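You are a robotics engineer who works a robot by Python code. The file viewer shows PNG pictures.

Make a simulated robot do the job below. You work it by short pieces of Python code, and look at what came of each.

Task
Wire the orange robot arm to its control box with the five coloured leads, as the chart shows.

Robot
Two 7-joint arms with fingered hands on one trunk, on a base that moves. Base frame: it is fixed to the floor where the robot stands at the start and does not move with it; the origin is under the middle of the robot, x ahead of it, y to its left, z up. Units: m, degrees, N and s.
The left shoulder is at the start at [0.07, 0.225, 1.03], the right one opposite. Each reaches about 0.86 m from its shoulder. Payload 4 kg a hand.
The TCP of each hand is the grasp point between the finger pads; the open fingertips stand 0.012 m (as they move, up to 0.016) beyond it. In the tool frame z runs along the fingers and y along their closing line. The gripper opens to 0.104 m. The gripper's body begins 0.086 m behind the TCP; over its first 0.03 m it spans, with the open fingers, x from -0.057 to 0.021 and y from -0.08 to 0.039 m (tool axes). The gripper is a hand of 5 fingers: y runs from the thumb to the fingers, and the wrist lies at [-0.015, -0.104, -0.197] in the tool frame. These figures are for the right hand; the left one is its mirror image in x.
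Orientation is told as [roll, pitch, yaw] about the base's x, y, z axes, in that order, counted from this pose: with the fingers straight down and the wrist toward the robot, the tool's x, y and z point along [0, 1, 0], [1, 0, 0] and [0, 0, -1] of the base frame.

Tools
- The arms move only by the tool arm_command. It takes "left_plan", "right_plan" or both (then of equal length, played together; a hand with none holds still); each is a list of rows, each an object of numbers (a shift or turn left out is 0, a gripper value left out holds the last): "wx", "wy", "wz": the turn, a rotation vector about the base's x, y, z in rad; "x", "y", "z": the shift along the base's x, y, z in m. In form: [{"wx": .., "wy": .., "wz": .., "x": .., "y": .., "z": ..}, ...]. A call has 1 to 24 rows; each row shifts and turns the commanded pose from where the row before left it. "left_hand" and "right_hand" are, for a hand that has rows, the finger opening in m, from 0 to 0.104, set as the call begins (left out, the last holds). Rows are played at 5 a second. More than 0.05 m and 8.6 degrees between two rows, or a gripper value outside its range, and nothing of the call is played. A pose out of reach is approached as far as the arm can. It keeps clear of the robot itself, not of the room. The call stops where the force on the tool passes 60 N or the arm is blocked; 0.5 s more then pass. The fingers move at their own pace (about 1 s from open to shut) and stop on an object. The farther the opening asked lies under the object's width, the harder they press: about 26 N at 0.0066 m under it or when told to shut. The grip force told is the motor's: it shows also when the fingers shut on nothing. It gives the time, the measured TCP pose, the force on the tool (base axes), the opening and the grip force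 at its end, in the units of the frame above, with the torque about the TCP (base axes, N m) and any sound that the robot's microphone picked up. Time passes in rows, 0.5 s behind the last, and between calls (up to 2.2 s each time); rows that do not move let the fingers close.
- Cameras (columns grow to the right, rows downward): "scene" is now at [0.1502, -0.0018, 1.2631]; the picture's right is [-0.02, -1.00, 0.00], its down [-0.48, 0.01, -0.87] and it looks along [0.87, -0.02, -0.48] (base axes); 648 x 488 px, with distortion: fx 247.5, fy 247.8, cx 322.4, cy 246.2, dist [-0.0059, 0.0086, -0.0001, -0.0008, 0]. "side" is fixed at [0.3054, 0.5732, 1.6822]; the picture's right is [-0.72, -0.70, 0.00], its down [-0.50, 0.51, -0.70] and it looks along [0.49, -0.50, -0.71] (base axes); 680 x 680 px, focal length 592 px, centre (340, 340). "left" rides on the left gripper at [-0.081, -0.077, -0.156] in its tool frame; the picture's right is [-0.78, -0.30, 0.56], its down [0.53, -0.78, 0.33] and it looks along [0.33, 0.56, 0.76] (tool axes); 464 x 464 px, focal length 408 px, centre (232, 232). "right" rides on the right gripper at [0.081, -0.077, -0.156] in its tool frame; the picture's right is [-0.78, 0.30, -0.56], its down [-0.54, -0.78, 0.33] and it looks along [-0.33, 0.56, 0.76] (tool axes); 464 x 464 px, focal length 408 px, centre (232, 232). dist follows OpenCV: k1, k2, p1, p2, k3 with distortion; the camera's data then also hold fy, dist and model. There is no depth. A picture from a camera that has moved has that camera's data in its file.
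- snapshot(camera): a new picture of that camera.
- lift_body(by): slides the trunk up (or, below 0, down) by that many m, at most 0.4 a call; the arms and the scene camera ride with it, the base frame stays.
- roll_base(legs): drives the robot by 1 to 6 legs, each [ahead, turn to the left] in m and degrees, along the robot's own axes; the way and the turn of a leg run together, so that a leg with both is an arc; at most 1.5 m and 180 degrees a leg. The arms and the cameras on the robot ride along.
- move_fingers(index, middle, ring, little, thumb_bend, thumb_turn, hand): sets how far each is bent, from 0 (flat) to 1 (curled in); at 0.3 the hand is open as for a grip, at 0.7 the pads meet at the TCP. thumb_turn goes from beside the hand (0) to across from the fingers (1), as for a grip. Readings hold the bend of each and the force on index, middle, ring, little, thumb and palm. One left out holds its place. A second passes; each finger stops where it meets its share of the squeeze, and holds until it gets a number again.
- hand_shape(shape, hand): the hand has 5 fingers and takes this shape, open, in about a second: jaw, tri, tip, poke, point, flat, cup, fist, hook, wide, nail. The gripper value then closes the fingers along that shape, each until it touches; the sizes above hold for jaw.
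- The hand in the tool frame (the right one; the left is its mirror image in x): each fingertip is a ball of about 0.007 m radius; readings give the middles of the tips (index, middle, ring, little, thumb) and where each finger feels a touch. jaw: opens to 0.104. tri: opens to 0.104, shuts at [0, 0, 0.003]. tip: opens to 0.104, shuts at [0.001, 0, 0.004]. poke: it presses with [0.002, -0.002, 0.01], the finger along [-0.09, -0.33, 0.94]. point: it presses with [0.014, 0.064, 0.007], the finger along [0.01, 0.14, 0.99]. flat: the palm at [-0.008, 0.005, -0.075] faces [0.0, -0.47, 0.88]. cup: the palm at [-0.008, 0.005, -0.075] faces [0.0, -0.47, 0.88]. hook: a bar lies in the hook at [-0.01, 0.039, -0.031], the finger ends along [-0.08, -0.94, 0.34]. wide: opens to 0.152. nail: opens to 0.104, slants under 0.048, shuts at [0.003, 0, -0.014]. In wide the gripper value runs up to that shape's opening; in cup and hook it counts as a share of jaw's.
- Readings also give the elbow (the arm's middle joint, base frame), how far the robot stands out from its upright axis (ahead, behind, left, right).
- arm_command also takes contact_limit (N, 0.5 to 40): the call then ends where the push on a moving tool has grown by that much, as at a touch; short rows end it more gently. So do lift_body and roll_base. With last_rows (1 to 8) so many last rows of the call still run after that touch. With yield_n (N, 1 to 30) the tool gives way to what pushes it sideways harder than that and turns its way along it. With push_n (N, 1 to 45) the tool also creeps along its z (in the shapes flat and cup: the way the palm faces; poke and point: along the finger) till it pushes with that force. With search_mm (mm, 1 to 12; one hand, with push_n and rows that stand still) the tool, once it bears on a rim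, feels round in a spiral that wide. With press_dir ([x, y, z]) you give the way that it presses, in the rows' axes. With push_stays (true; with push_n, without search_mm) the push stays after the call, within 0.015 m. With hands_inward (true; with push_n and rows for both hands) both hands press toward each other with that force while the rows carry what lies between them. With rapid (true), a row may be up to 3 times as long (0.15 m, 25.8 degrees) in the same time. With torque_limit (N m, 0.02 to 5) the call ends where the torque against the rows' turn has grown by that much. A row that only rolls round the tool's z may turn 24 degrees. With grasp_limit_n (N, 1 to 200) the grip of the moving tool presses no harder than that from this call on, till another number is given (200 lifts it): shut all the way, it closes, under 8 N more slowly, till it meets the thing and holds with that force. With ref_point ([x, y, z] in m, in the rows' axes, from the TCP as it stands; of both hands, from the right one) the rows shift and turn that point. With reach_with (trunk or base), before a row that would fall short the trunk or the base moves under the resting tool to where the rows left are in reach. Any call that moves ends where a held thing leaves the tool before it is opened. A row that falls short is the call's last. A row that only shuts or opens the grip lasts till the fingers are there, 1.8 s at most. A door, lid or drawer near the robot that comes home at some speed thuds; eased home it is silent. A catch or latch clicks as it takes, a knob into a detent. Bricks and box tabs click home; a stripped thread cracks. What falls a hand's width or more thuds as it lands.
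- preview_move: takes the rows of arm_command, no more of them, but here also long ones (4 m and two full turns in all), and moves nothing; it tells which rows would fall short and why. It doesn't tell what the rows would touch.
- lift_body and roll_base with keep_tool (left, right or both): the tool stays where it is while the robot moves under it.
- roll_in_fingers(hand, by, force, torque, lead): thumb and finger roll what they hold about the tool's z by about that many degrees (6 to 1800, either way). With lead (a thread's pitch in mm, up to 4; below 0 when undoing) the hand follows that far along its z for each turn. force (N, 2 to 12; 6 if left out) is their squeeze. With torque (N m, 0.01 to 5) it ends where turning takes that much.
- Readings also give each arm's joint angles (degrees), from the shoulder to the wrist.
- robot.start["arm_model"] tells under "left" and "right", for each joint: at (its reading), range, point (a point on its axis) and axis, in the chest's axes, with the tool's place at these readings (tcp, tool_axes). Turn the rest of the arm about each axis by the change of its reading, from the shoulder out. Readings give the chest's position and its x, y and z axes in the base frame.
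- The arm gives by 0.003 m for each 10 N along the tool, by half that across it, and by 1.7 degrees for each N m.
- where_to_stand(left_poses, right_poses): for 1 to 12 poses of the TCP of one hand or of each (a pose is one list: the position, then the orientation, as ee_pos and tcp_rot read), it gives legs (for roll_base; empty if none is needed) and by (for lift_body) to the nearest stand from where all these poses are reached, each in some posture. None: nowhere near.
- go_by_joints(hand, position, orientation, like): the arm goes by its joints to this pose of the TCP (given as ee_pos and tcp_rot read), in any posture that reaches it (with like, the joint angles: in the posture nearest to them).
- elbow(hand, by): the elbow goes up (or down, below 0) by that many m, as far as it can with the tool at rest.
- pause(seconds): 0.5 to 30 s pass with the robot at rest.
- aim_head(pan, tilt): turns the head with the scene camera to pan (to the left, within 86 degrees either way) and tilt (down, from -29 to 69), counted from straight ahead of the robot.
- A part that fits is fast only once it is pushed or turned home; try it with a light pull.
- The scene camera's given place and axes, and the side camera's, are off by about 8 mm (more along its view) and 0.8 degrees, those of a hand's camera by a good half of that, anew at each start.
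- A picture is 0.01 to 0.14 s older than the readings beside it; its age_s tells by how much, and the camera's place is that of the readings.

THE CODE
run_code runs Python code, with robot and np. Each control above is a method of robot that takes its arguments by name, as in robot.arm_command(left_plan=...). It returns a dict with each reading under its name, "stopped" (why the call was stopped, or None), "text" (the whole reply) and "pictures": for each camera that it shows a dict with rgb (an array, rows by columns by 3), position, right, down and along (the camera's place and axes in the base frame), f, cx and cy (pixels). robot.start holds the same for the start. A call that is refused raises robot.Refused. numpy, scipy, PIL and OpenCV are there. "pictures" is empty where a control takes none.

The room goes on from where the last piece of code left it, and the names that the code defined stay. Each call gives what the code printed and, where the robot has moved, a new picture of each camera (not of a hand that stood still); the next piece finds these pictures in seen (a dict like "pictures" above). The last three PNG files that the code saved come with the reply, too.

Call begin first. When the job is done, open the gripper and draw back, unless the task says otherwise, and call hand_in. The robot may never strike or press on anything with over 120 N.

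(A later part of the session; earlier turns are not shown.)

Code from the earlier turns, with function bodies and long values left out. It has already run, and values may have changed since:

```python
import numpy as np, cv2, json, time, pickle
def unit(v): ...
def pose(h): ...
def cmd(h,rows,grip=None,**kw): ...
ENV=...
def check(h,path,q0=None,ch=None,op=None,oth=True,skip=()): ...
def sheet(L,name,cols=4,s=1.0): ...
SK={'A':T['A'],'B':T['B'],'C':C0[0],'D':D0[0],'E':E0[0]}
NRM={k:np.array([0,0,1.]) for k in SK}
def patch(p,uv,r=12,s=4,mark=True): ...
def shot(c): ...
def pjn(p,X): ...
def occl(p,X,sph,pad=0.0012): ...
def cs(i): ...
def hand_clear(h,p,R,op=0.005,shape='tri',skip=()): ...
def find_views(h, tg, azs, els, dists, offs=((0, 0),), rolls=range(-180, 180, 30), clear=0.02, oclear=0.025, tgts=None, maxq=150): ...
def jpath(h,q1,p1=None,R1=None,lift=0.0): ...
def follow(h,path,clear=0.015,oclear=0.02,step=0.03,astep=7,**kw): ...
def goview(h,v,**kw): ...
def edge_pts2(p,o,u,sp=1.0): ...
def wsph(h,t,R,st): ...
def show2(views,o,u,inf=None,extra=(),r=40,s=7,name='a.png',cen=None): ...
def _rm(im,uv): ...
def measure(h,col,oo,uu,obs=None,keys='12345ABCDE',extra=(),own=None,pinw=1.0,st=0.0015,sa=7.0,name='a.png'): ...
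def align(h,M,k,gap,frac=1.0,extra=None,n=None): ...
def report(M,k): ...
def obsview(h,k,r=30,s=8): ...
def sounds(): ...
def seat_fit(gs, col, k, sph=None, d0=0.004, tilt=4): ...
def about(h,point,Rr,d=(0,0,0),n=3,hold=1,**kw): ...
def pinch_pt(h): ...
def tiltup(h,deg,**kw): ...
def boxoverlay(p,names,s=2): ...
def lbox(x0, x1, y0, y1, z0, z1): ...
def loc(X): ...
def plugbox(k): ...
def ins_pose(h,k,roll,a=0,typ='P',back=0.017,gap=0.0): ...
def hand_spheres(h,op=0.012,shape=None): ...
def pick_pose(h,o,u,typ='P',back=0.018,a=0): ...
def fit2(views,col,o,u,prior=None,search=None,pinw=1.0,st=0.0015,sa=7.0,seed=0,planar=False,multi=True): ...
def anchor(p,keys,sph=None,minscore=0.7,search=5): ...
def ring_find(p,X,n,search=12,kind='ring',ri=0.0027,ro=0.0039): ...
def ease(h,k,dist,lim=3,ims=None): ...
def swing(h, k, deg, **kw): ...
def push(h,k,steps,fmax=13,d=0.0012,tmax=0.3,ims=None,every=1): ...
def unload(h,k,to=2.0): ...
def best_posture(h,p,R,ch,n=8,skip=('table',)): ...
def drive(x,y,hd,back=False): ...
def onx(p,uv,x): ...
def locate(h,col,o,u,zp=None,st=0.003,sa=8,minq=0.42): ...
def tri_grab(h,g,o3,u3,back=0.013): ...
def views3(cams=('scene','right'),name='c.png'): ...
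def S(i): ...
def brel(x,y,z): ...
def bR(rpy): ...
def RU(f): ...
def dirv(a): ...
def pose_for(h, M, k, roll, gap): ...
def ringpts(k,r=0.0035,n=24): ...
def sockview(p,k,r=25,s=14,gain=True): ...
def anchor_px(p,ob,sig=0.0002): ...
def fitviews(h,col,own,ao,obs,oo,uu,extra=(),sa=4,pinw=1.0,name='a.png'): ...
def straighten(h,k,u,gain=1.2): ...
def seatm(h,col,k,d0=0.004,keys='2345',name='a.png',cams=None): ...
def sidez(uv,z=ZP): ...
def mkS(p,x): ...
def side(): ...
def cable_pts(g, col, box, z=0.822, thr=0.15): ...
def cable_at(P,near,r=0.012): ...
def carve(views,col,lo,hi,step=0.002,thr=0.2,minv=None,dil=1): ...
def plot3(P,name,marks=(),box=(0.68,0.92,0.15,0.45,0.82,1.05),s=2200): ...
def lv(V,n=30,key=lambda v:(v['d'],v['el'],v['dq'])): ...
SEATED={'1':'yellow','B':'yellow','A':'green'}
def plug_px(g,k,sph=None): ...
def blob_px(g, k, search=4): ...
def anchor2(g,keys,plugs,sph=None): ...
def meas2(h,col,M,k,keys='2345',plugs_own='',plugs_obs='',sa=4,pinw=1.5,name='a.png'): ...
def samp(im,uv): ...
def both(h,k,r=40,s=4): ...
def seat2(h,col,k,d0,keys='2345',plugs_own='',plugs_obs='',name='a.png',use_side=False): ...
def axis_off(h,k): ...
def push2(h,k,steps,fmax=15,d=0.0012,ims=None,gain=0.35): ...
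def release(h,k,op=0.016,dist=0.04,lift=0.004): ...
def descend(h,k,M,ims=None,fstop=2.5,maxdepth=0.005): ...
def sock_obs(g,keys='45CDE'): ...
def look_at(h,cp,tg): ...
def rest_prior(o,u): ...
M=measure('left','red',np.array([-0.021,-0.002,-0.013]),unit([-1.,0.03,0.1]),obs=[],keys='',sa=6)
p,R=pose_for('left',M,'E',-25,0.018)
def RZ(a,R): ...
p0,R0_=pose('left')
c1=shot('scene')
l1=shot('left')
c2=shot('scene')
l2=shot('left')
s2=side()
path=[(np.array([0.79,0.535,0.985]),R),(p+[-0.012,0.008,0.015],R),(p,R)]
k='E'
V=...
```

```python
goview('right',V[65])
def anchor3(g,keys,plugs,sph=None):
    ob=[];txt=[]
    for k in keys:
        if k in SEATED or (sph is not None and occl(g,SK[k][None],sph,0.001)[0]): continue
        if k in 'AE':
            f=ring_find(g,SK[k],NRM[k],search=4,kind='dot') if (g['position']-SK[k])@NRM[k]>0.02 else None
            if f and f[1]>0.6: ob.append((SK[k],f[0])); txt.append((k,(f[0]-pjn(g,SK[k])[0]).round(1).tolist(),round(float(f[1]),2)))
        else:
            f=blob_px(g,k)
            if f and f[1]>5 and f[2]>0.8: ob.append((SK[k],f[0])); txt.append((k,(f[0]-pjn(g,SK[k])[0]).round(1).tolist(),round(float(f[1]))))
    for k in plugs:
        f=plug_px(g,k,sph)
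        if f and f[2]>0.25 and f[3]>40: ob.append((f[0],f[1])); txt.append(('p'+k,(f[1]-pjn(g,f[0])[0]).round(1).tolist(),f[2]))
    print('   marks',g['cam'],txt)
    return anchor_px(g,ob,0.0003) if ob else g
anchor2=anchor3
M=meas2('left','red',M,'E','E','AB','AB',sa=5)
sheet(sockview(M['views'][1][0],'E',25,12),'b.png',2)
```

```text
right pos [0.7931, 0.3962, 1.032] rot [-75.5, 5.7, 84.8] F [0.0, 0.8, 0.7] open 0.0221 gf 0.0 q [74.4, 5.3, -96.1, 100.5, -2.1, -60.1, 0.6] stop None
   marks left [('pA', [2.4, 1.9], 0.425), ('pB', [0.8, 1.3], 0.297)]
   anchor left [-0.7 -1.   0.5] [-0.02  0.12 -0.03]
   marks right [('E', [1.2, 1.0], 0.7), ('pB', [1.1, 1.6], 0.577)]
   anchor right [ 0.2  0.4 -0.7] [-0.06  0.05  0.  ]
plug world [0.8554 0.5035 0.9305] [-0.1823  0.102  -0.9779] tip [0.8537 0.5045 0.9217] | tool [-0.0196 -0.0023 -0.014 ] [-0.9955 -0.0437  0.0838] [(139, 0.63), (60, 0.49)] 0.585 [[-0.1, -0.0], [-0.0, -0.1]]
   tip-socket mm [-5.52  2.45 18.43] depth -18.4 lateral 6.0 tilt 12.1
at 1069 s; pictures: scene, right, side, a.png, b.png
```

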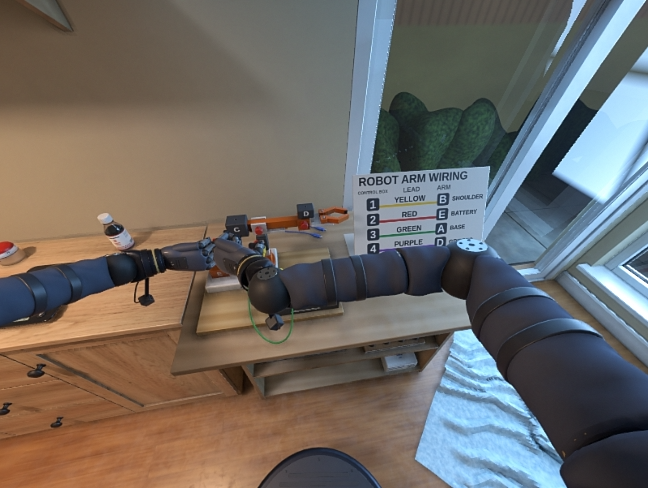

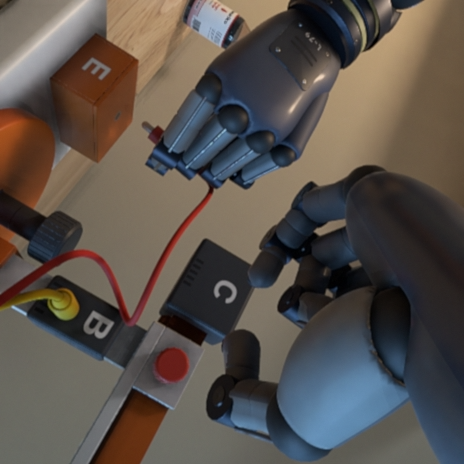

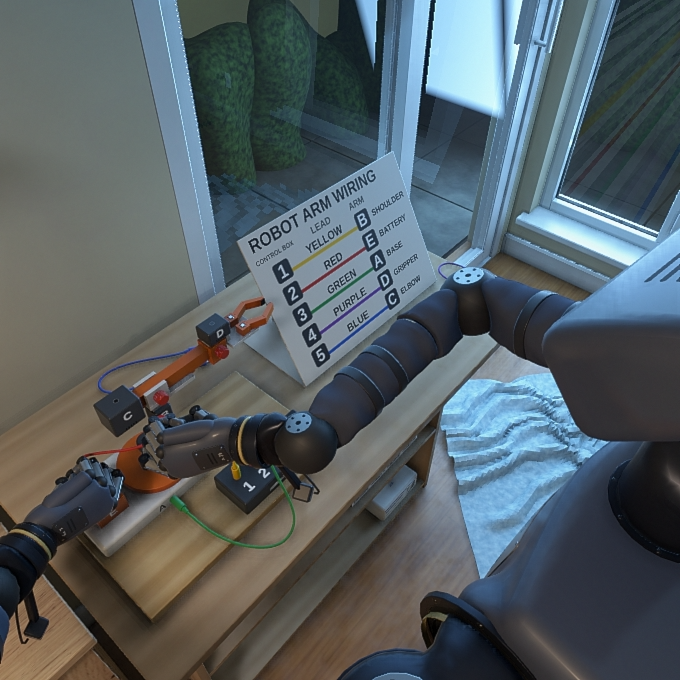

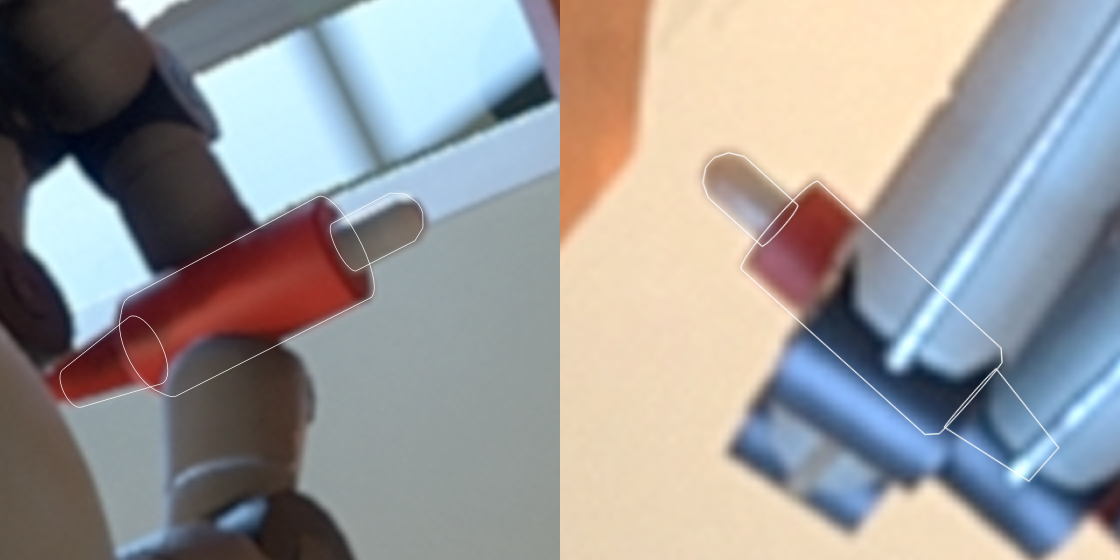

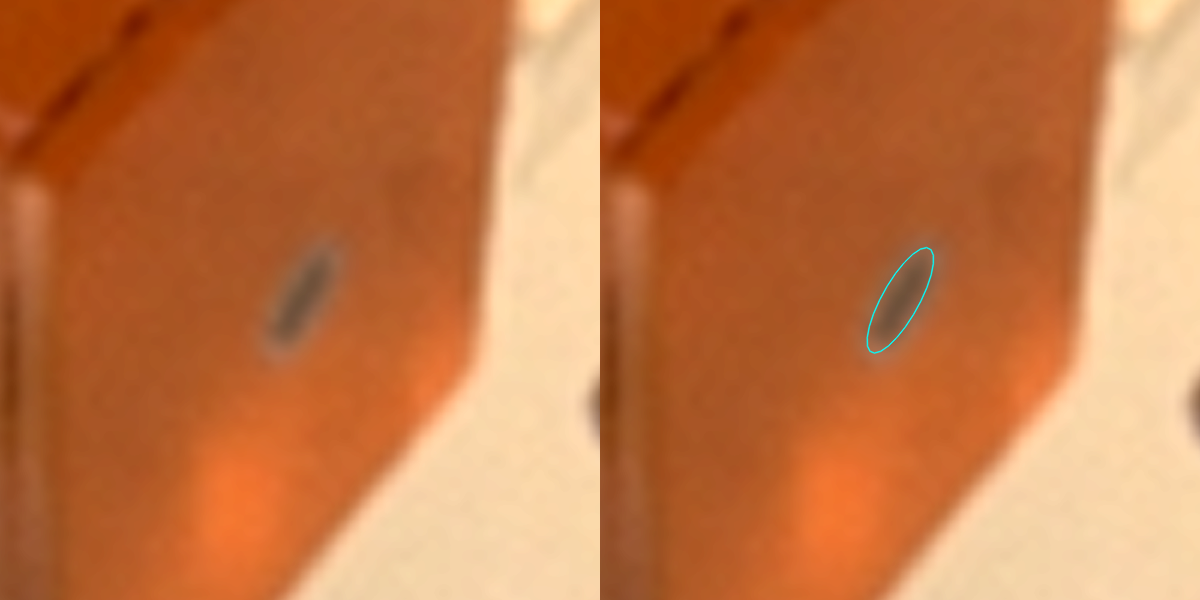

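```python
cmd('left',[{}]*4,0.0,grasp_limit_n=21)
print(hand_clear('left',*pose_for('left',M,'E',-25,-0.009),0.005,'nail'))
align('left',M,'E',0.012,0.85)
M=meas2('left','red',M,'E','E','AB','B',sa=4)
```

```text
(0.0068, 'batt:5')
   align d [ 1.6 -0.2 -3.1] deg 10.2 clear (0.028, 'batt:5')
   marks left [('pB', [0.9, 0.8], 0.381)]
   anchor left [-0.5 -0.1  0.1] [-0.01 -0.02 -0.05]
   marks right [('E', [1.2, 0.8], 0.79), ('pB', [0.1, 2.8], 0.572)]
   anchor right [ 1.1  1.3 -0.9] [-0.12  0.03 -0.02]
plug world [0.8634 0.5001 0.926 ] [ 0.1731 -0.0593 -0.9831] tip [0.865  0.4996 0.9171] | tool [-0.0171 -0.0015 -0.0094] [-0.9557 -0.0555  0.2891] [(131, 0.67), (10, 0.0)] 0.608 [[0.1, -0.0], [-0.0, -0.0]]
   tip-socket mm [ 5.77 -2.44 13.86] depth -13.9 lateral 6.3 tilt 10.5
at 1071 s; pictures: scene, left, side, a.png
```

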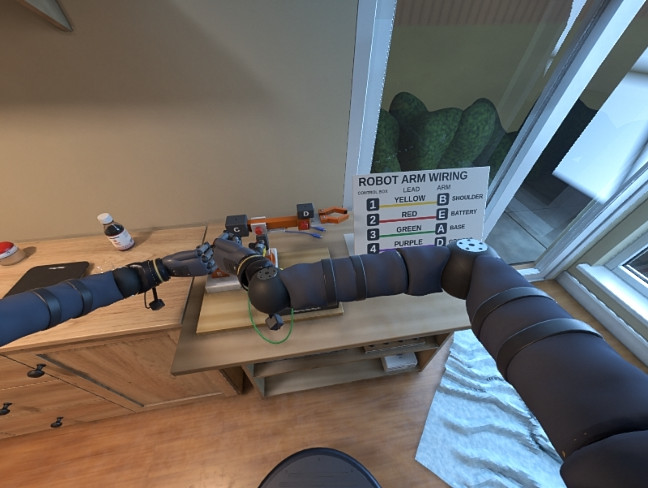

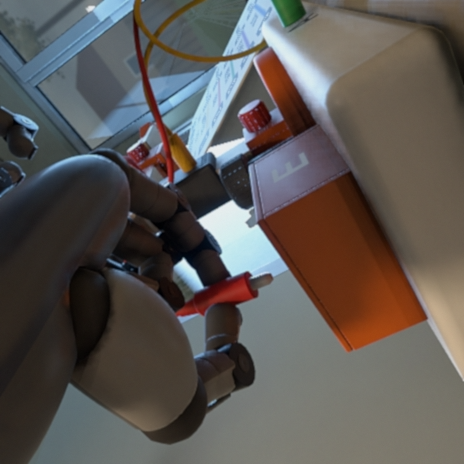

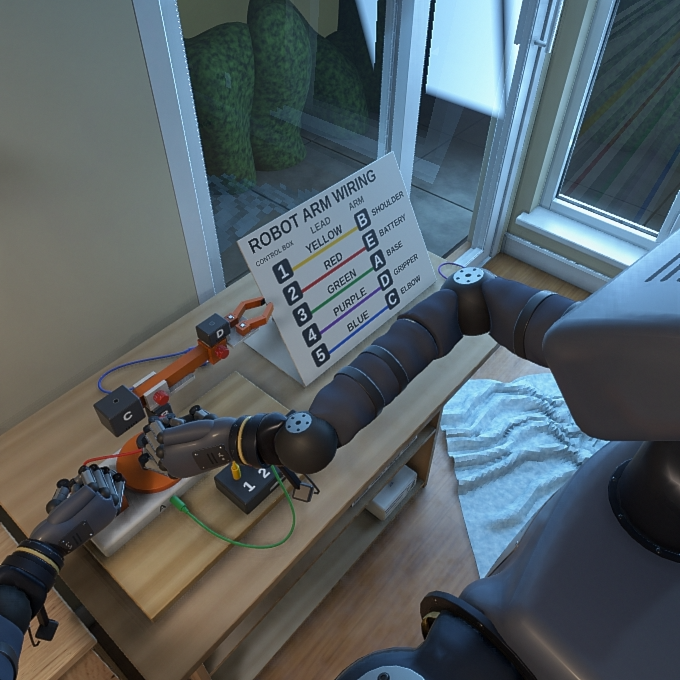

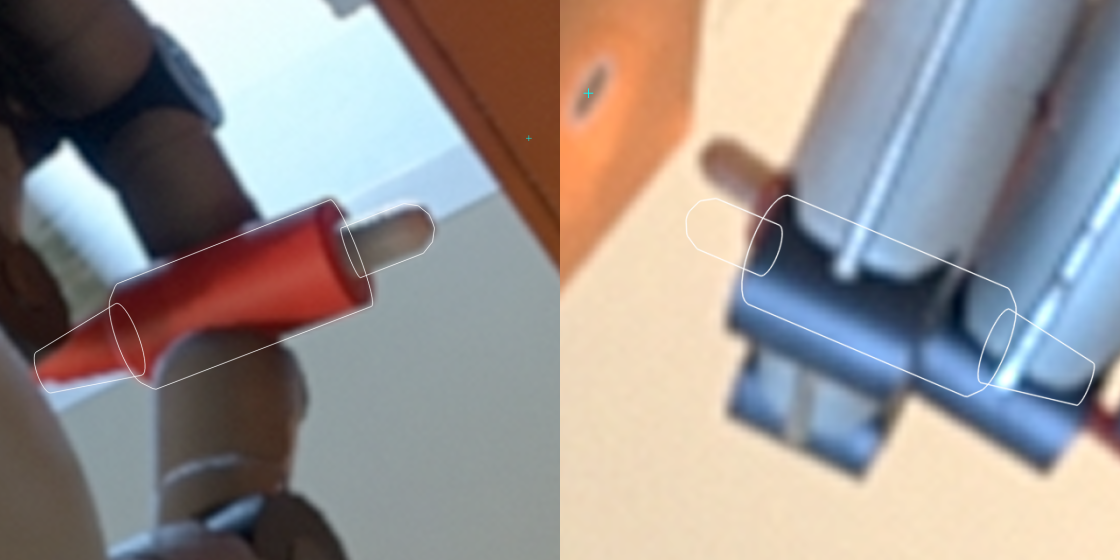

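```python
M['oo']=np.array([-0.0196,-0.0026,-0.014]); M['uu']=unit([-0.9955,-0.07,0.0838])
M=meas2('left','red',M,'E','E','AB','',sa=1.8,pinw=2)
```

```text
marks left [('pB', [0.8, 0.6], 0.379)]
   anchor left [-0.4 -0.1  0.1] [-0.01 -0.01 -0.04]
   marks right [('E', [1.2, 0.8], 0.8)]
   anchor right [-0.1 -0.1 -0.6] [-0.04  0.05 -0.  ]
plug world [0.861  0.5032 0.925 ] [ 0.0561  0.081  -0.9951] tip [0.8615 0.504  0.9161] | tool [-0.0185 -0.0032 -0.0129] [-0.9831 -0.1333  0.1256] [(134, 0.7), (22, 0.3)] 0.639 [[-0.2, 0.3], [-0.1, -0.2]]
   tip-socket mm [ 2.24  1.96 12.81] depth -12.8 lateral 3.0 tilt 5.7
at 1072 s; pictures: scene, side, a.png
```

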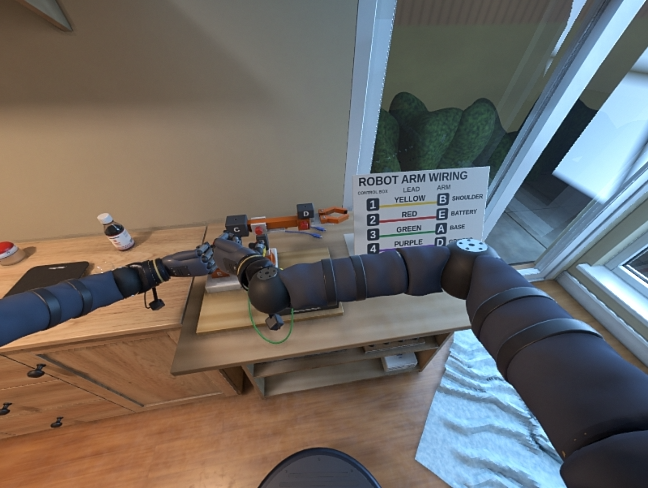

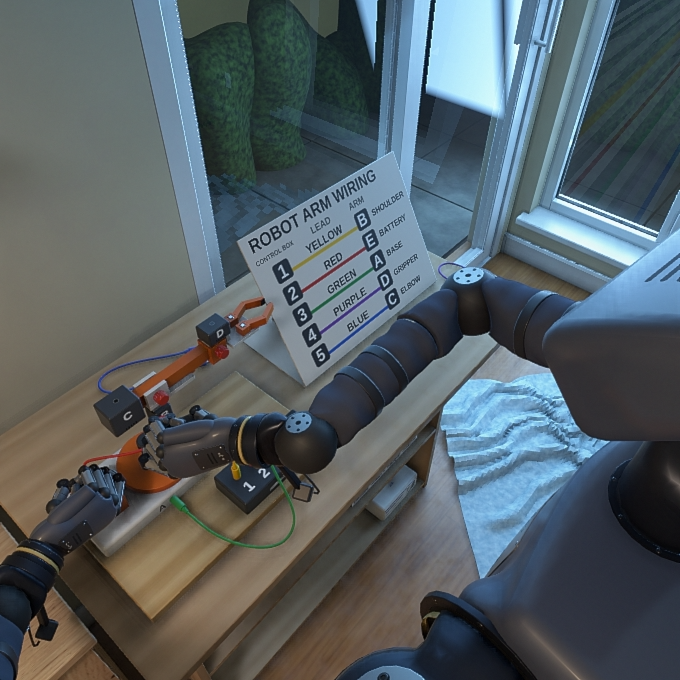

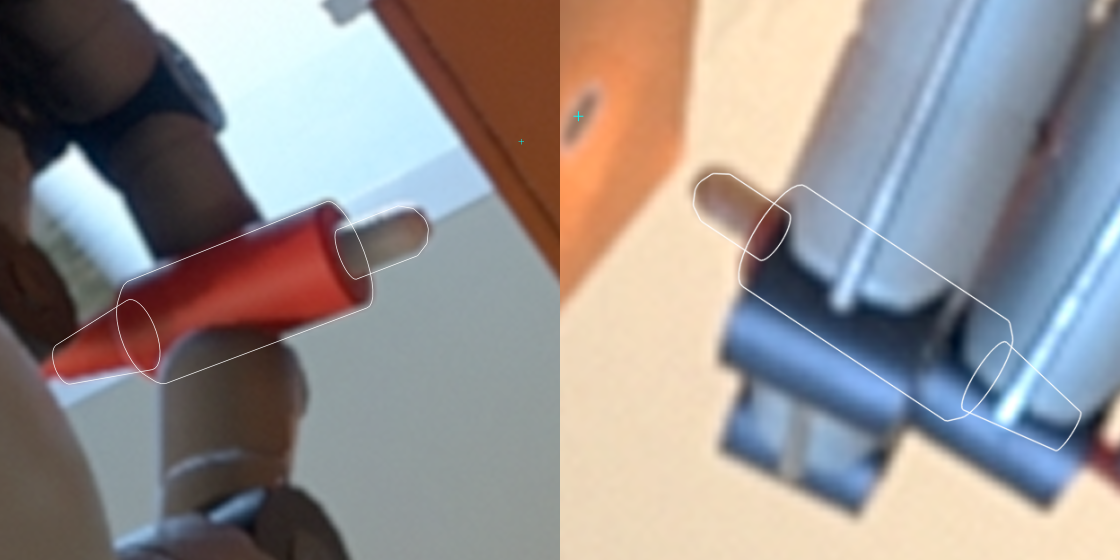

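```python
align('left',M,'E',0.009,0.85)
M=meas2('left','red',M,'E','E','AB','',sa=1.8,pinw=2)
```

```text
align d [-1.  -0.2 -3.8] deg 4.8 clear (0.0232, 'batt:18')
   marks left [('pB', [0.8, 0.4], 0.309)]
   anchor left [-0.3 -0.   0.2] [-0.02 -0.02 -0.03]
   marks right [('E', [1.2, 1.0], 0.83)]
   anchor right [-0.2 -0.  -0.6] [-0.04  0.06  0.01]
plug world [0.8588 0.5007 0.9205] [-0.0437  0.0087 -0.999 ] tip [0.8584 0.5008 0.9115] | tool [-0.0183 -0.0026 -0.0128] [-0.9905 -0.1077  0.0852] [(134, 0.69), (33, 0.46)] 0.641 [[0.4, -0.1], [0.2, -0.1]]
   tip-socket mm [-0.83 -1.25  8.26] depth -8.3 lateral 1.5 tilt 2.6
at 1073 s; pictures: scene, left, side, a.png
```

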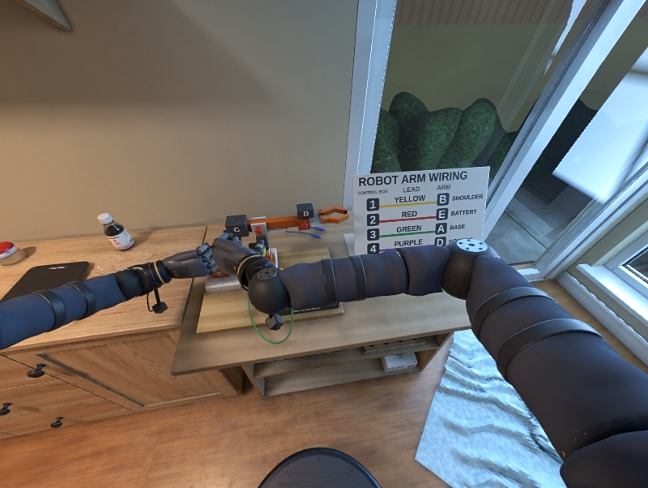

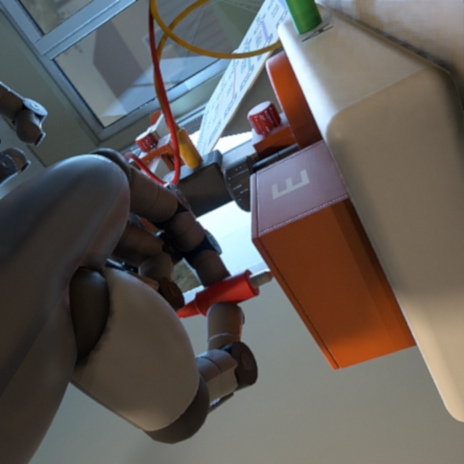

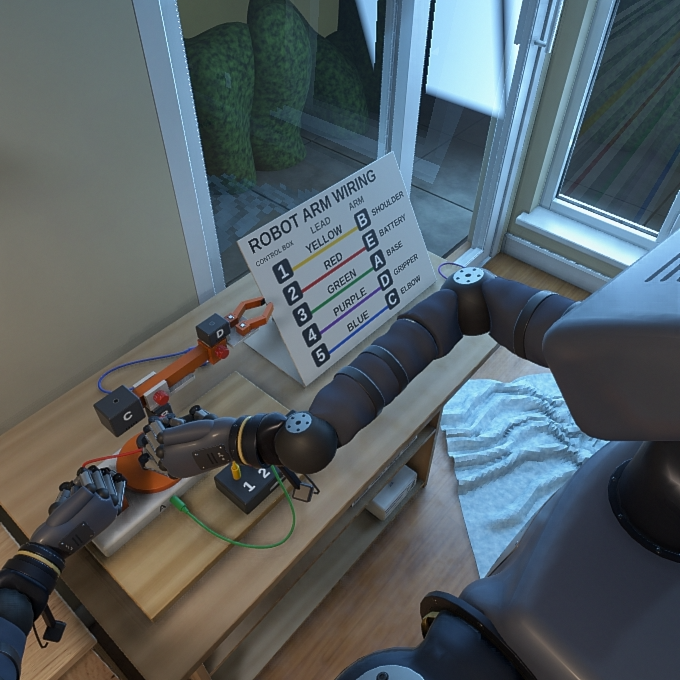

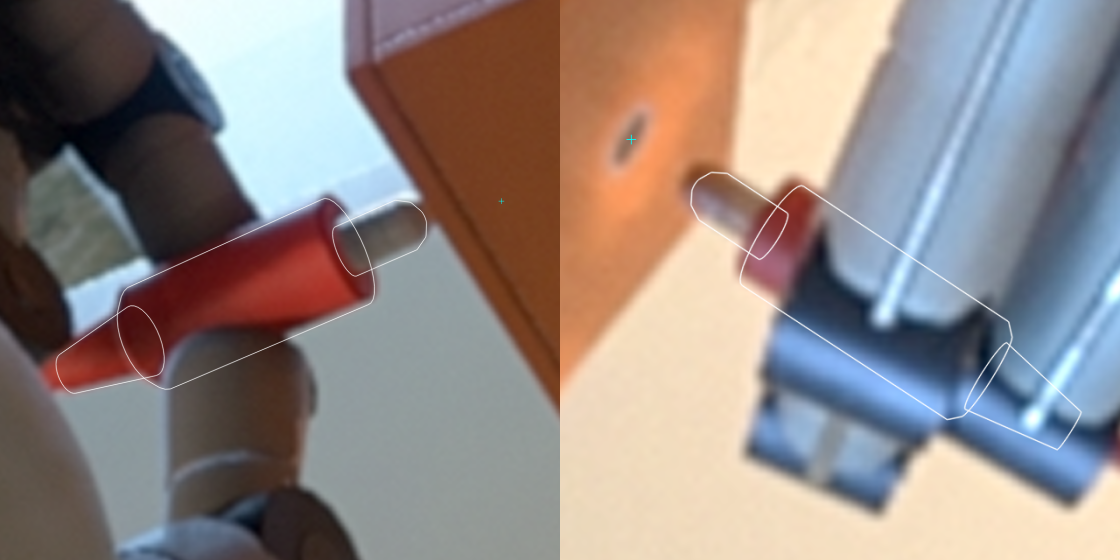

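```python
M['tip']=M['tip']+np.array([0.0003,0.0005,0])
ims=[]; descend('left','E',M,ims); sheet(ims,'a.png',4)
```

```text
down depth -5.5 lat [-0.6 -0.4  0. ] F [-0.1  0.  -0.1]
  down depth -4.7 lat [ 1.6 -1.8  0. ] F [-0.2 -0.3  0. ]
  down depth -3.2 lat [-1.  -0.3  0. ] F [ 0.1  0.  -0.2]
  down depth -2.2 lat [1.1 0.2 0. ] F [-0.1 -0.1 -0.3]
  down depth -1.2 lat [-0.2  1.   0. ] F [ 0.3 -0.2  0.6]
  down depth 0.1 lat [0.1 0.8 0. ] F [ 0.2 -0.4  1.8]
  down depth 0.7 lat [-0.4  0.4  0. ] F [ 0.4 -0.1  2.5]
  down depth 1.5 lat [-0.3  0.1  0. ] F [ 0.5 -0.6  3.6]
at 1081 s; pictures: scene, left, side, a.png
```

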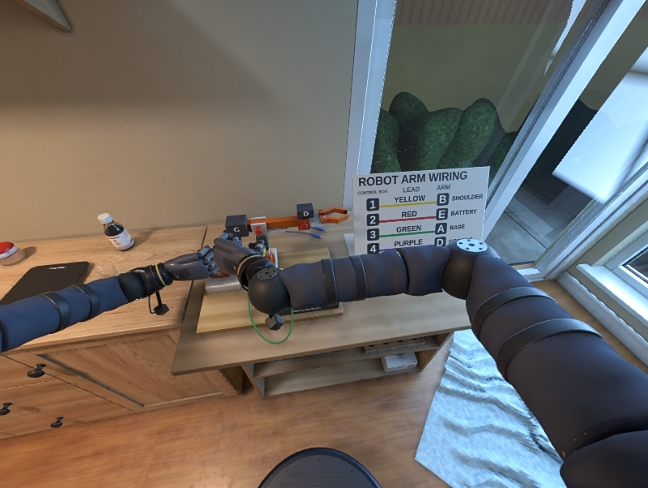

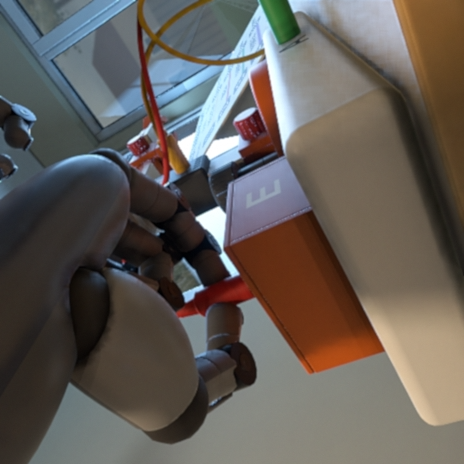

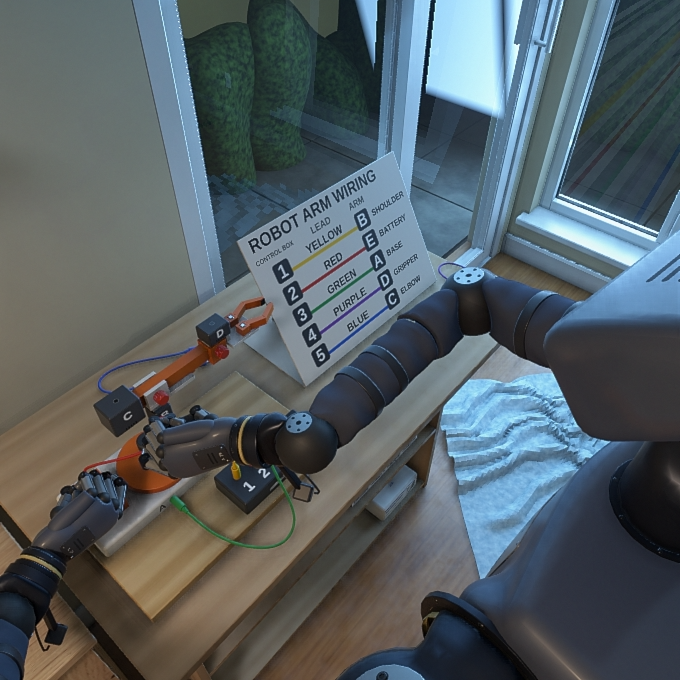

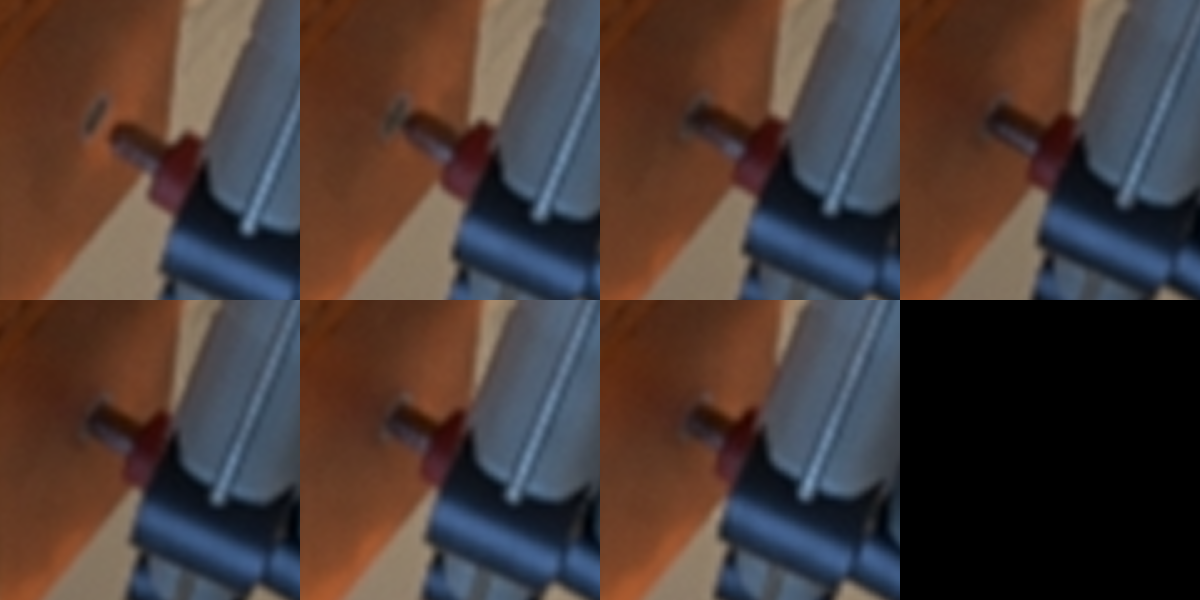

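```python
cmd('left',[{}]*4,0.0,grasp_limit_n=24)
swing('left','E',4); print(hand_clear('left',*pose('left'),0.005,'nail'))
ims=[]; out=push2('left','E',15,15,ims=ims,gain=0.2); sheet(ims,'a.png',5)
```

```text
(0.0132, 'batt:18')
  push 0 h 22.4 off [ 1.  -0.5  0. ] Fax 4.4 lat [1.4 0.2 0. ] T [ 0.01 -0.05  0.01] 20.7 21.6 0.1 []
  push 1 h 22.2 off [ 0.6 -0.4  0. ] Fax 4.6 lat [1.1 0.4 0. ] T [ 0.01 -0.03 -0.02] 20.8 21.5 0.0 []
  push 2 h 21.6 off [1.1 0.7 0. ] Fax 6.0 lat [ 0.9 -0.   0. ] T [ 0.02 -0.02 -0.  ] 20.8 21.5 0.1 []
  push 3 h 21.1 off [0.9 0.8 0. ] Fax 7.5 lat [1.4 0.5 0. ] T [ 0.01 -0.05  0.02] 20.6 21.5 0.1 []
  push 4 h 20.5 off [ 1.1 -0.2  0. ] Fax 8.0 lat [1.3 0.4 0. ] T [ 0.01 -0.03  0.02] 20.6 21.5 0.1 []
  push 5 h 19.7 off [1.3 0.4 0. ] Fax 9.1 lat [1.3 0.2 0. ] T [ 0.   -0.04 -0.01] 20.6 21.5 0.1 []
  push 6 h 20.1 off [0.8 0.3 0. ] Fax 10.2 lat [ 1.3 -0.2  0. ] T [-0.01 -0.02  0.03] 20.7 21.1 0.1 []
  push 7 h 16.1 off [1.4 1.8 0. ] Fax 8.1 lat [2.2 1.  0. ] T [ 0.01 -0.11  0.02] 20.0 21.5 0.0 []
  push 8 h 15.9 off [1.5 1.7 0. ] Fax 9.9 lat [2.3 0.7 0. ] T [ 0.04 -0.03  0.02] 20.2 21.2 0.1 []
  push 9 h 15.6 off [1.6 1.3 0. ] Fax 11.3 lat [2.4 1.5 0. ] T [ 0.05 -0.04 -0.02] 19.9 21.9 0.1 []
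  push 10 h 14.6 off [ 0.6 -0.1  0. ] Fax 13.0 lat [3.3 1.1 0. ] T [ 0.04  0.01 -0.02] 19.7 21.7 0.1 []
  push 11 h 14.3 off [ 0.5 -0.1  0. ] Fax 14.7 lat [3.6 2.  0. ] T [ 0.05 -0.05  0.  ] 18.9 22.1 0.2 []
at 1093 s; pictures: scene, left, side, a.png
```

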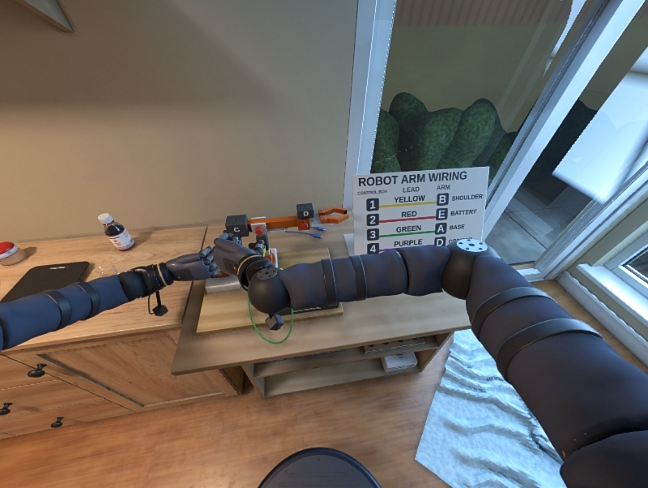

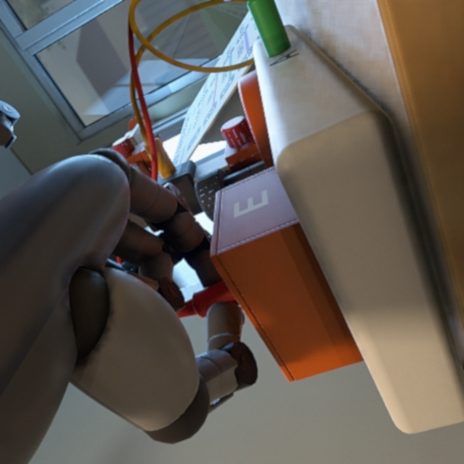

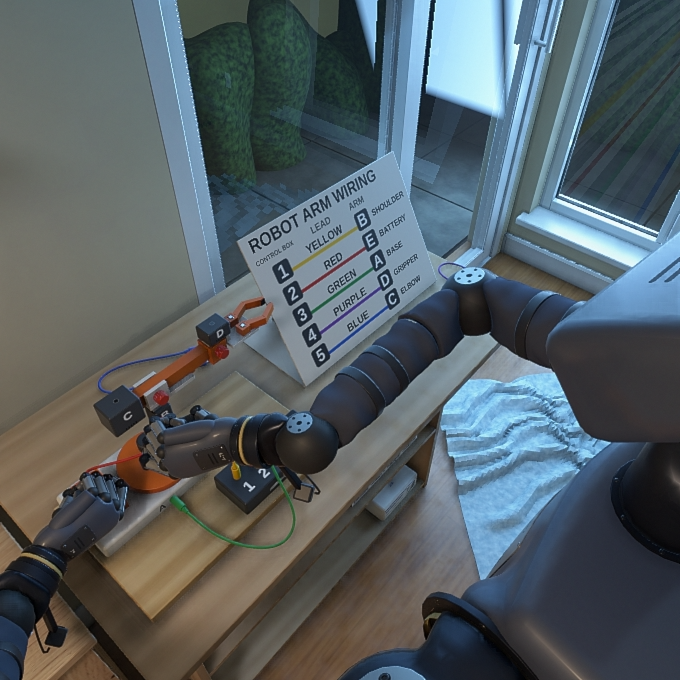

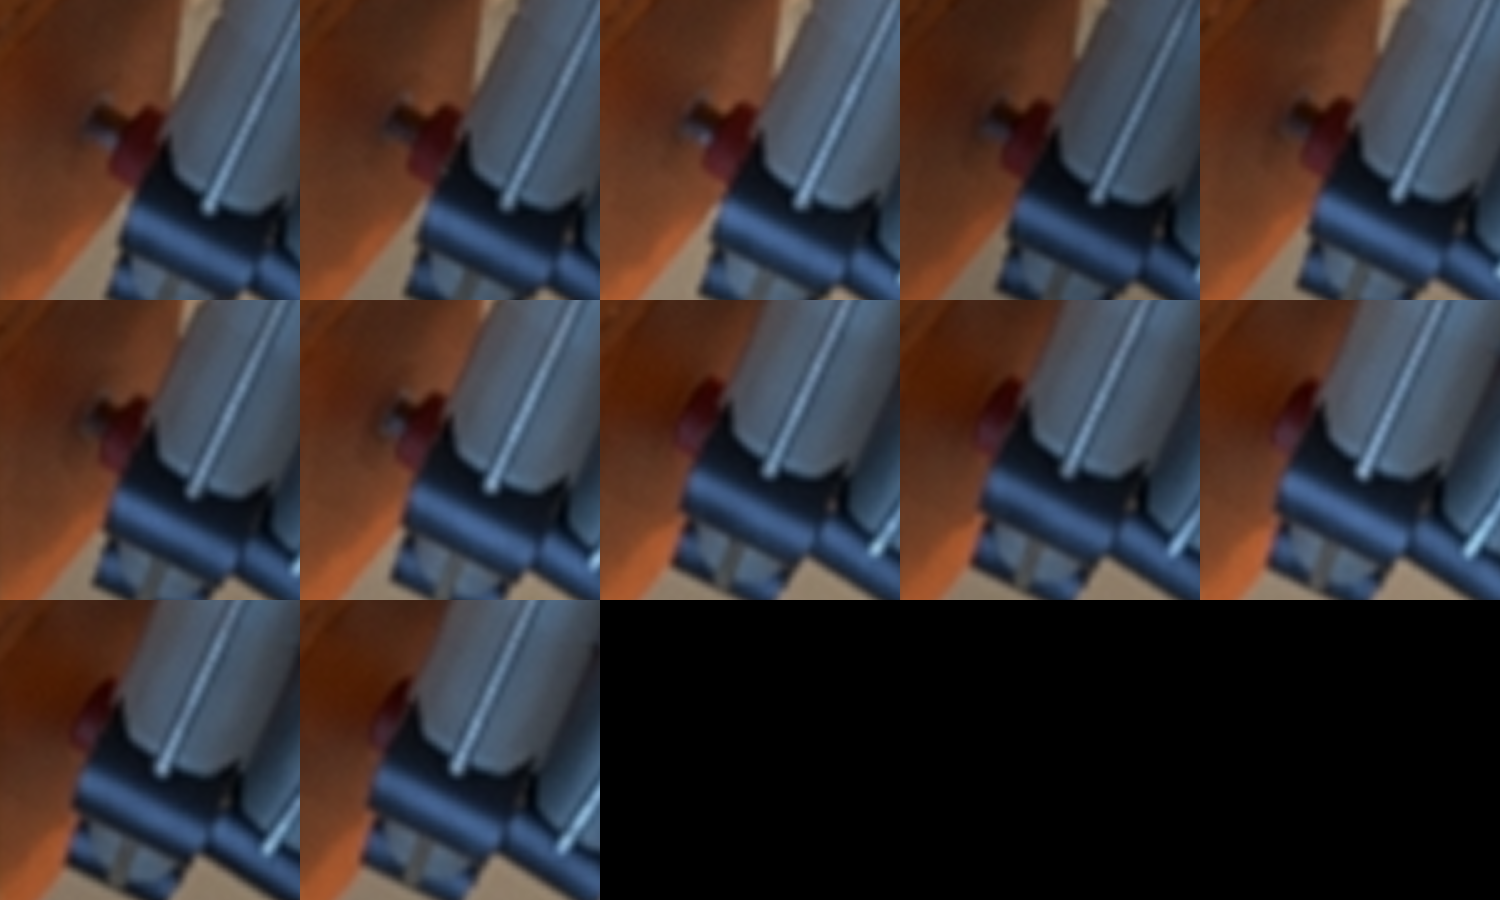

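```python
import inspect
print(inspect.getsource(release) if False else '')
r=release('left','E')
print(pose('left'))
```

```text
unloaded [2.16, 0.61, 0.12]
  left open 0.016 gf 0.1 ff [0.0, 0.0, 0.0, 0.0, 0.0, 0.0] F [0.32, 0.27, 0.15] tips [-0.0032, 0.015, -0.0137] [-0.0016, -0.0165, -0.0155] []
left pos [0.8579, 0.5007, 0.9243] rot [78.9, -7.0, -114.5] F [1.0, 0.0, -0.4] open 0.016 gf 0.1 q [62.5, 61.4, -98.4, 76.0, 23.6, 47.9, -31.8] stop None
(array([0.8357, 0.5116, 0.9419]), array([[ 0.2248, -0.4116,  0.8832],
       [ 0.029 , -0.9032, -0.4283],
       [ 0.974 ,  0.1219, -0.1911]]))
at 1101 s; pictures: scene, left, side
```

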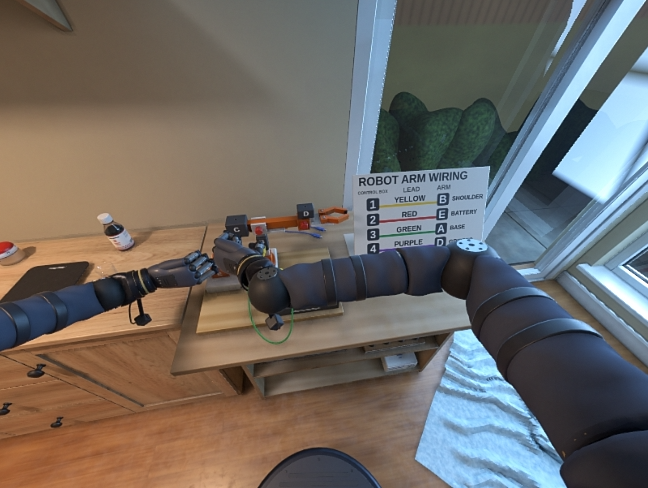

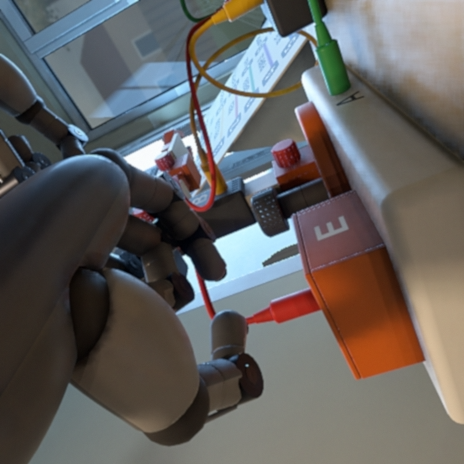

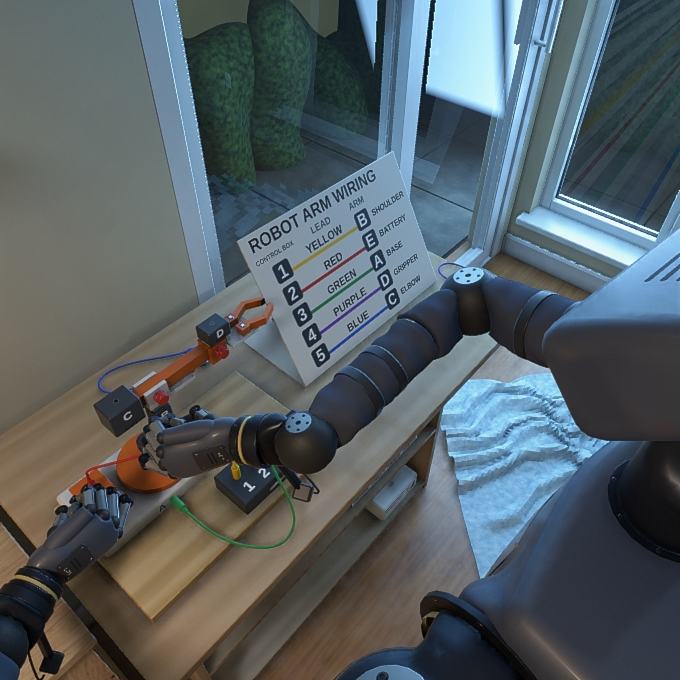

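```python
SEATED['E']='red'; ENV['pE']=plugbox('E')
names='upd pose brel bR brief fing cmd rel move go follow check hand_clear ik best_posture chest_at drive plugbox shot side views3 cal onz tri pjn patch sheet overlay sockview best_look look_at find_views lv goview lying locate pick_pose npick putdown cable_pts cable_at grip_R vert_R ins_pose pose_for measure meas2 seat2 seatm report align descend ease push push2 swing straighten unload release obsview both pinch_pt'.split()
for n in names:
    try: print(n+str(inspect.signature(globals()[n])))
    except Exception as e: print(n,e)
print(list(ENV.keys()))
```

```text
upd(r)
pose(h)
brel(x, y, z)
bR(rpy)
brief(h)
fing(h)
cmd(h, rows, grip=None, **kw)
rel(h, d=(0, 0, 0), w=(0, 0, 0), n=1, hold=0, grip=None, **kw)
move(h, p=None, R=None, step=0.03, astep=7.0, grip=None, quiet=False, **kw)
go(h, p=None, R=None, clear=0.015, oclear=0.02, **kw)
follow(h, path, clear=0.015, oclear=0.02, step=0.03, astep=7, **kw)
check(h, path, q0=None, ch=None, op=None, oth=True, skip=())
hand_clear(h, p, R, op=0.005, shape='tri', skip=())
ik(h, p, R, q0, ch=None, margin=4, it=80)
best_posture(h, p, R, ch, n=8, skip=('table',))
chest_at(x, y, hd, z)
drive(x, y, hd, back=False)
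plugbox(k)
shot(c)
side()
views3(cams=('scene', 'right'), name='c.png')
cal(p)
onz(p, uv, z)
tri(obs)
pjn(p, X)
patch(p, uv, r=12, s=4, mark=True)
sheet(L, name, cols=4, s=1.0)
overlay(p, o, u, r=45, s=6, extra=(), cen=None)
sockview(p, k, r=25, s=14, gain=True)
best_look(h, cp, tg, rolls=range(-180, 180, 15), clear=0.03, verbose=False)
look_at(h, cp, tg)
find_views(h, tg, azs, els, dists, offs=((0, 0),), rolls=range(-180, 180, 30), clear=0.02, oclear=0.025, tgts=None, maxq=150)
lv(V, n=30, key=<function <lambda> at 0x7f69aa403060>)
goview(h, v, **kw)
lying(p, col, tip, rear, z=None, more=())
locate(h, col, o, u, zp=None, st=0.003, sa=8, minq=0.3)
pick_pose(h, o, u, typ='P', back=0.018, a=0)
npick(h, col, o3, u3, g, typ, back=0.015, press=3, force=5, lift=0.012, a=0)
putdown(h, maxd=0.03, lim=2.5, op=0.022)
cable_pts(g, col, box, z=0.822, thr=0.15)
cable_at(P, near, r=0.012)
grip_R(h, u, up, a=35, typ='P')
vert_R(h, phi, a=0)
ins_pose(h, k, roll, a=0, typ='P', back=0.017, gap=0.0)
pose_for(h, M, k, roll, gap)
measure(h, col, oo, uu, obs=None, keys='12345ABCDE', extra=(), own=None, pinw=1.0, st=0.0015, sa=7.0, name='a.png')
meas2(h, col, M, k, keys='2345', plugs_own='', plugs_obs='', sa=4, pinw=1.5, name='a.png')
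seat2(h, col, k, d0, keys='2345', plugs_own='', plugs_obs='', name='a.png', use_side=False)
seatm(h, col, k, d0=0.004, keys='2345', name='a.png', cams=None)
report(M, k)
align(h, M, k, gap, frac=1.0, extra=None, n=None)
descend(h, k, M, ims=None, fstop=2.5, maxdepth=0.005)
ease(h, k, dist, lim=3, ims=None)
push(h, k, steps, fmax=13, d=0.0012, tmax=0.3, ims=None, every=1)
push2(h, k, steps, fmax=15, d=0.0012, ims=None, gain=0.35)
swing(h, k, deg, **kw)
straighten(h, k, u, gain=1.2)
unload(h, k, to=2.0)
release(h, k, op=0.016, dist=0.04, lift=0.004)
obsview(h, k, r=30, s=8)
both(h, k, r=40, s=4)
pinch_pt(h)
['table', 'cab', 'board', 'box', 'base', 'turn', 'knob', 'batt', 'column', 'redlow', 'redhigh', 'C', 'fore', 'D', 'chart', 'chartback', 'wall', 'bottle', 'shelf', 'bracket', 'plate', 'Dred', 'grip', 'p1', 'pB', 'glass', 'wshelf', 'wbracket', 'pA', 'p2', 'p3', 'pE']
at 1101 s; pictures: none, as the robot has not moved
```

```python
r=seat2('left','red','E',0.0005,'','AB','')
```

```text
marks left [('pA', [1.5, 1.2], 0.533), ('pB', [0.7, 1.3], 0.392)]
   anchor left [-0.3 -0.8  0.4] [ 0.01  0.01 -0.07]
   marks right []
  out 0.6 mm u [ 0.011  0.006 -1.   ] 0.433 [(188, 0.39), (127, 0.51)] pinch [-35.3  18.   38.7]
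at 1102 s; pictures: scene, side, a.png
```

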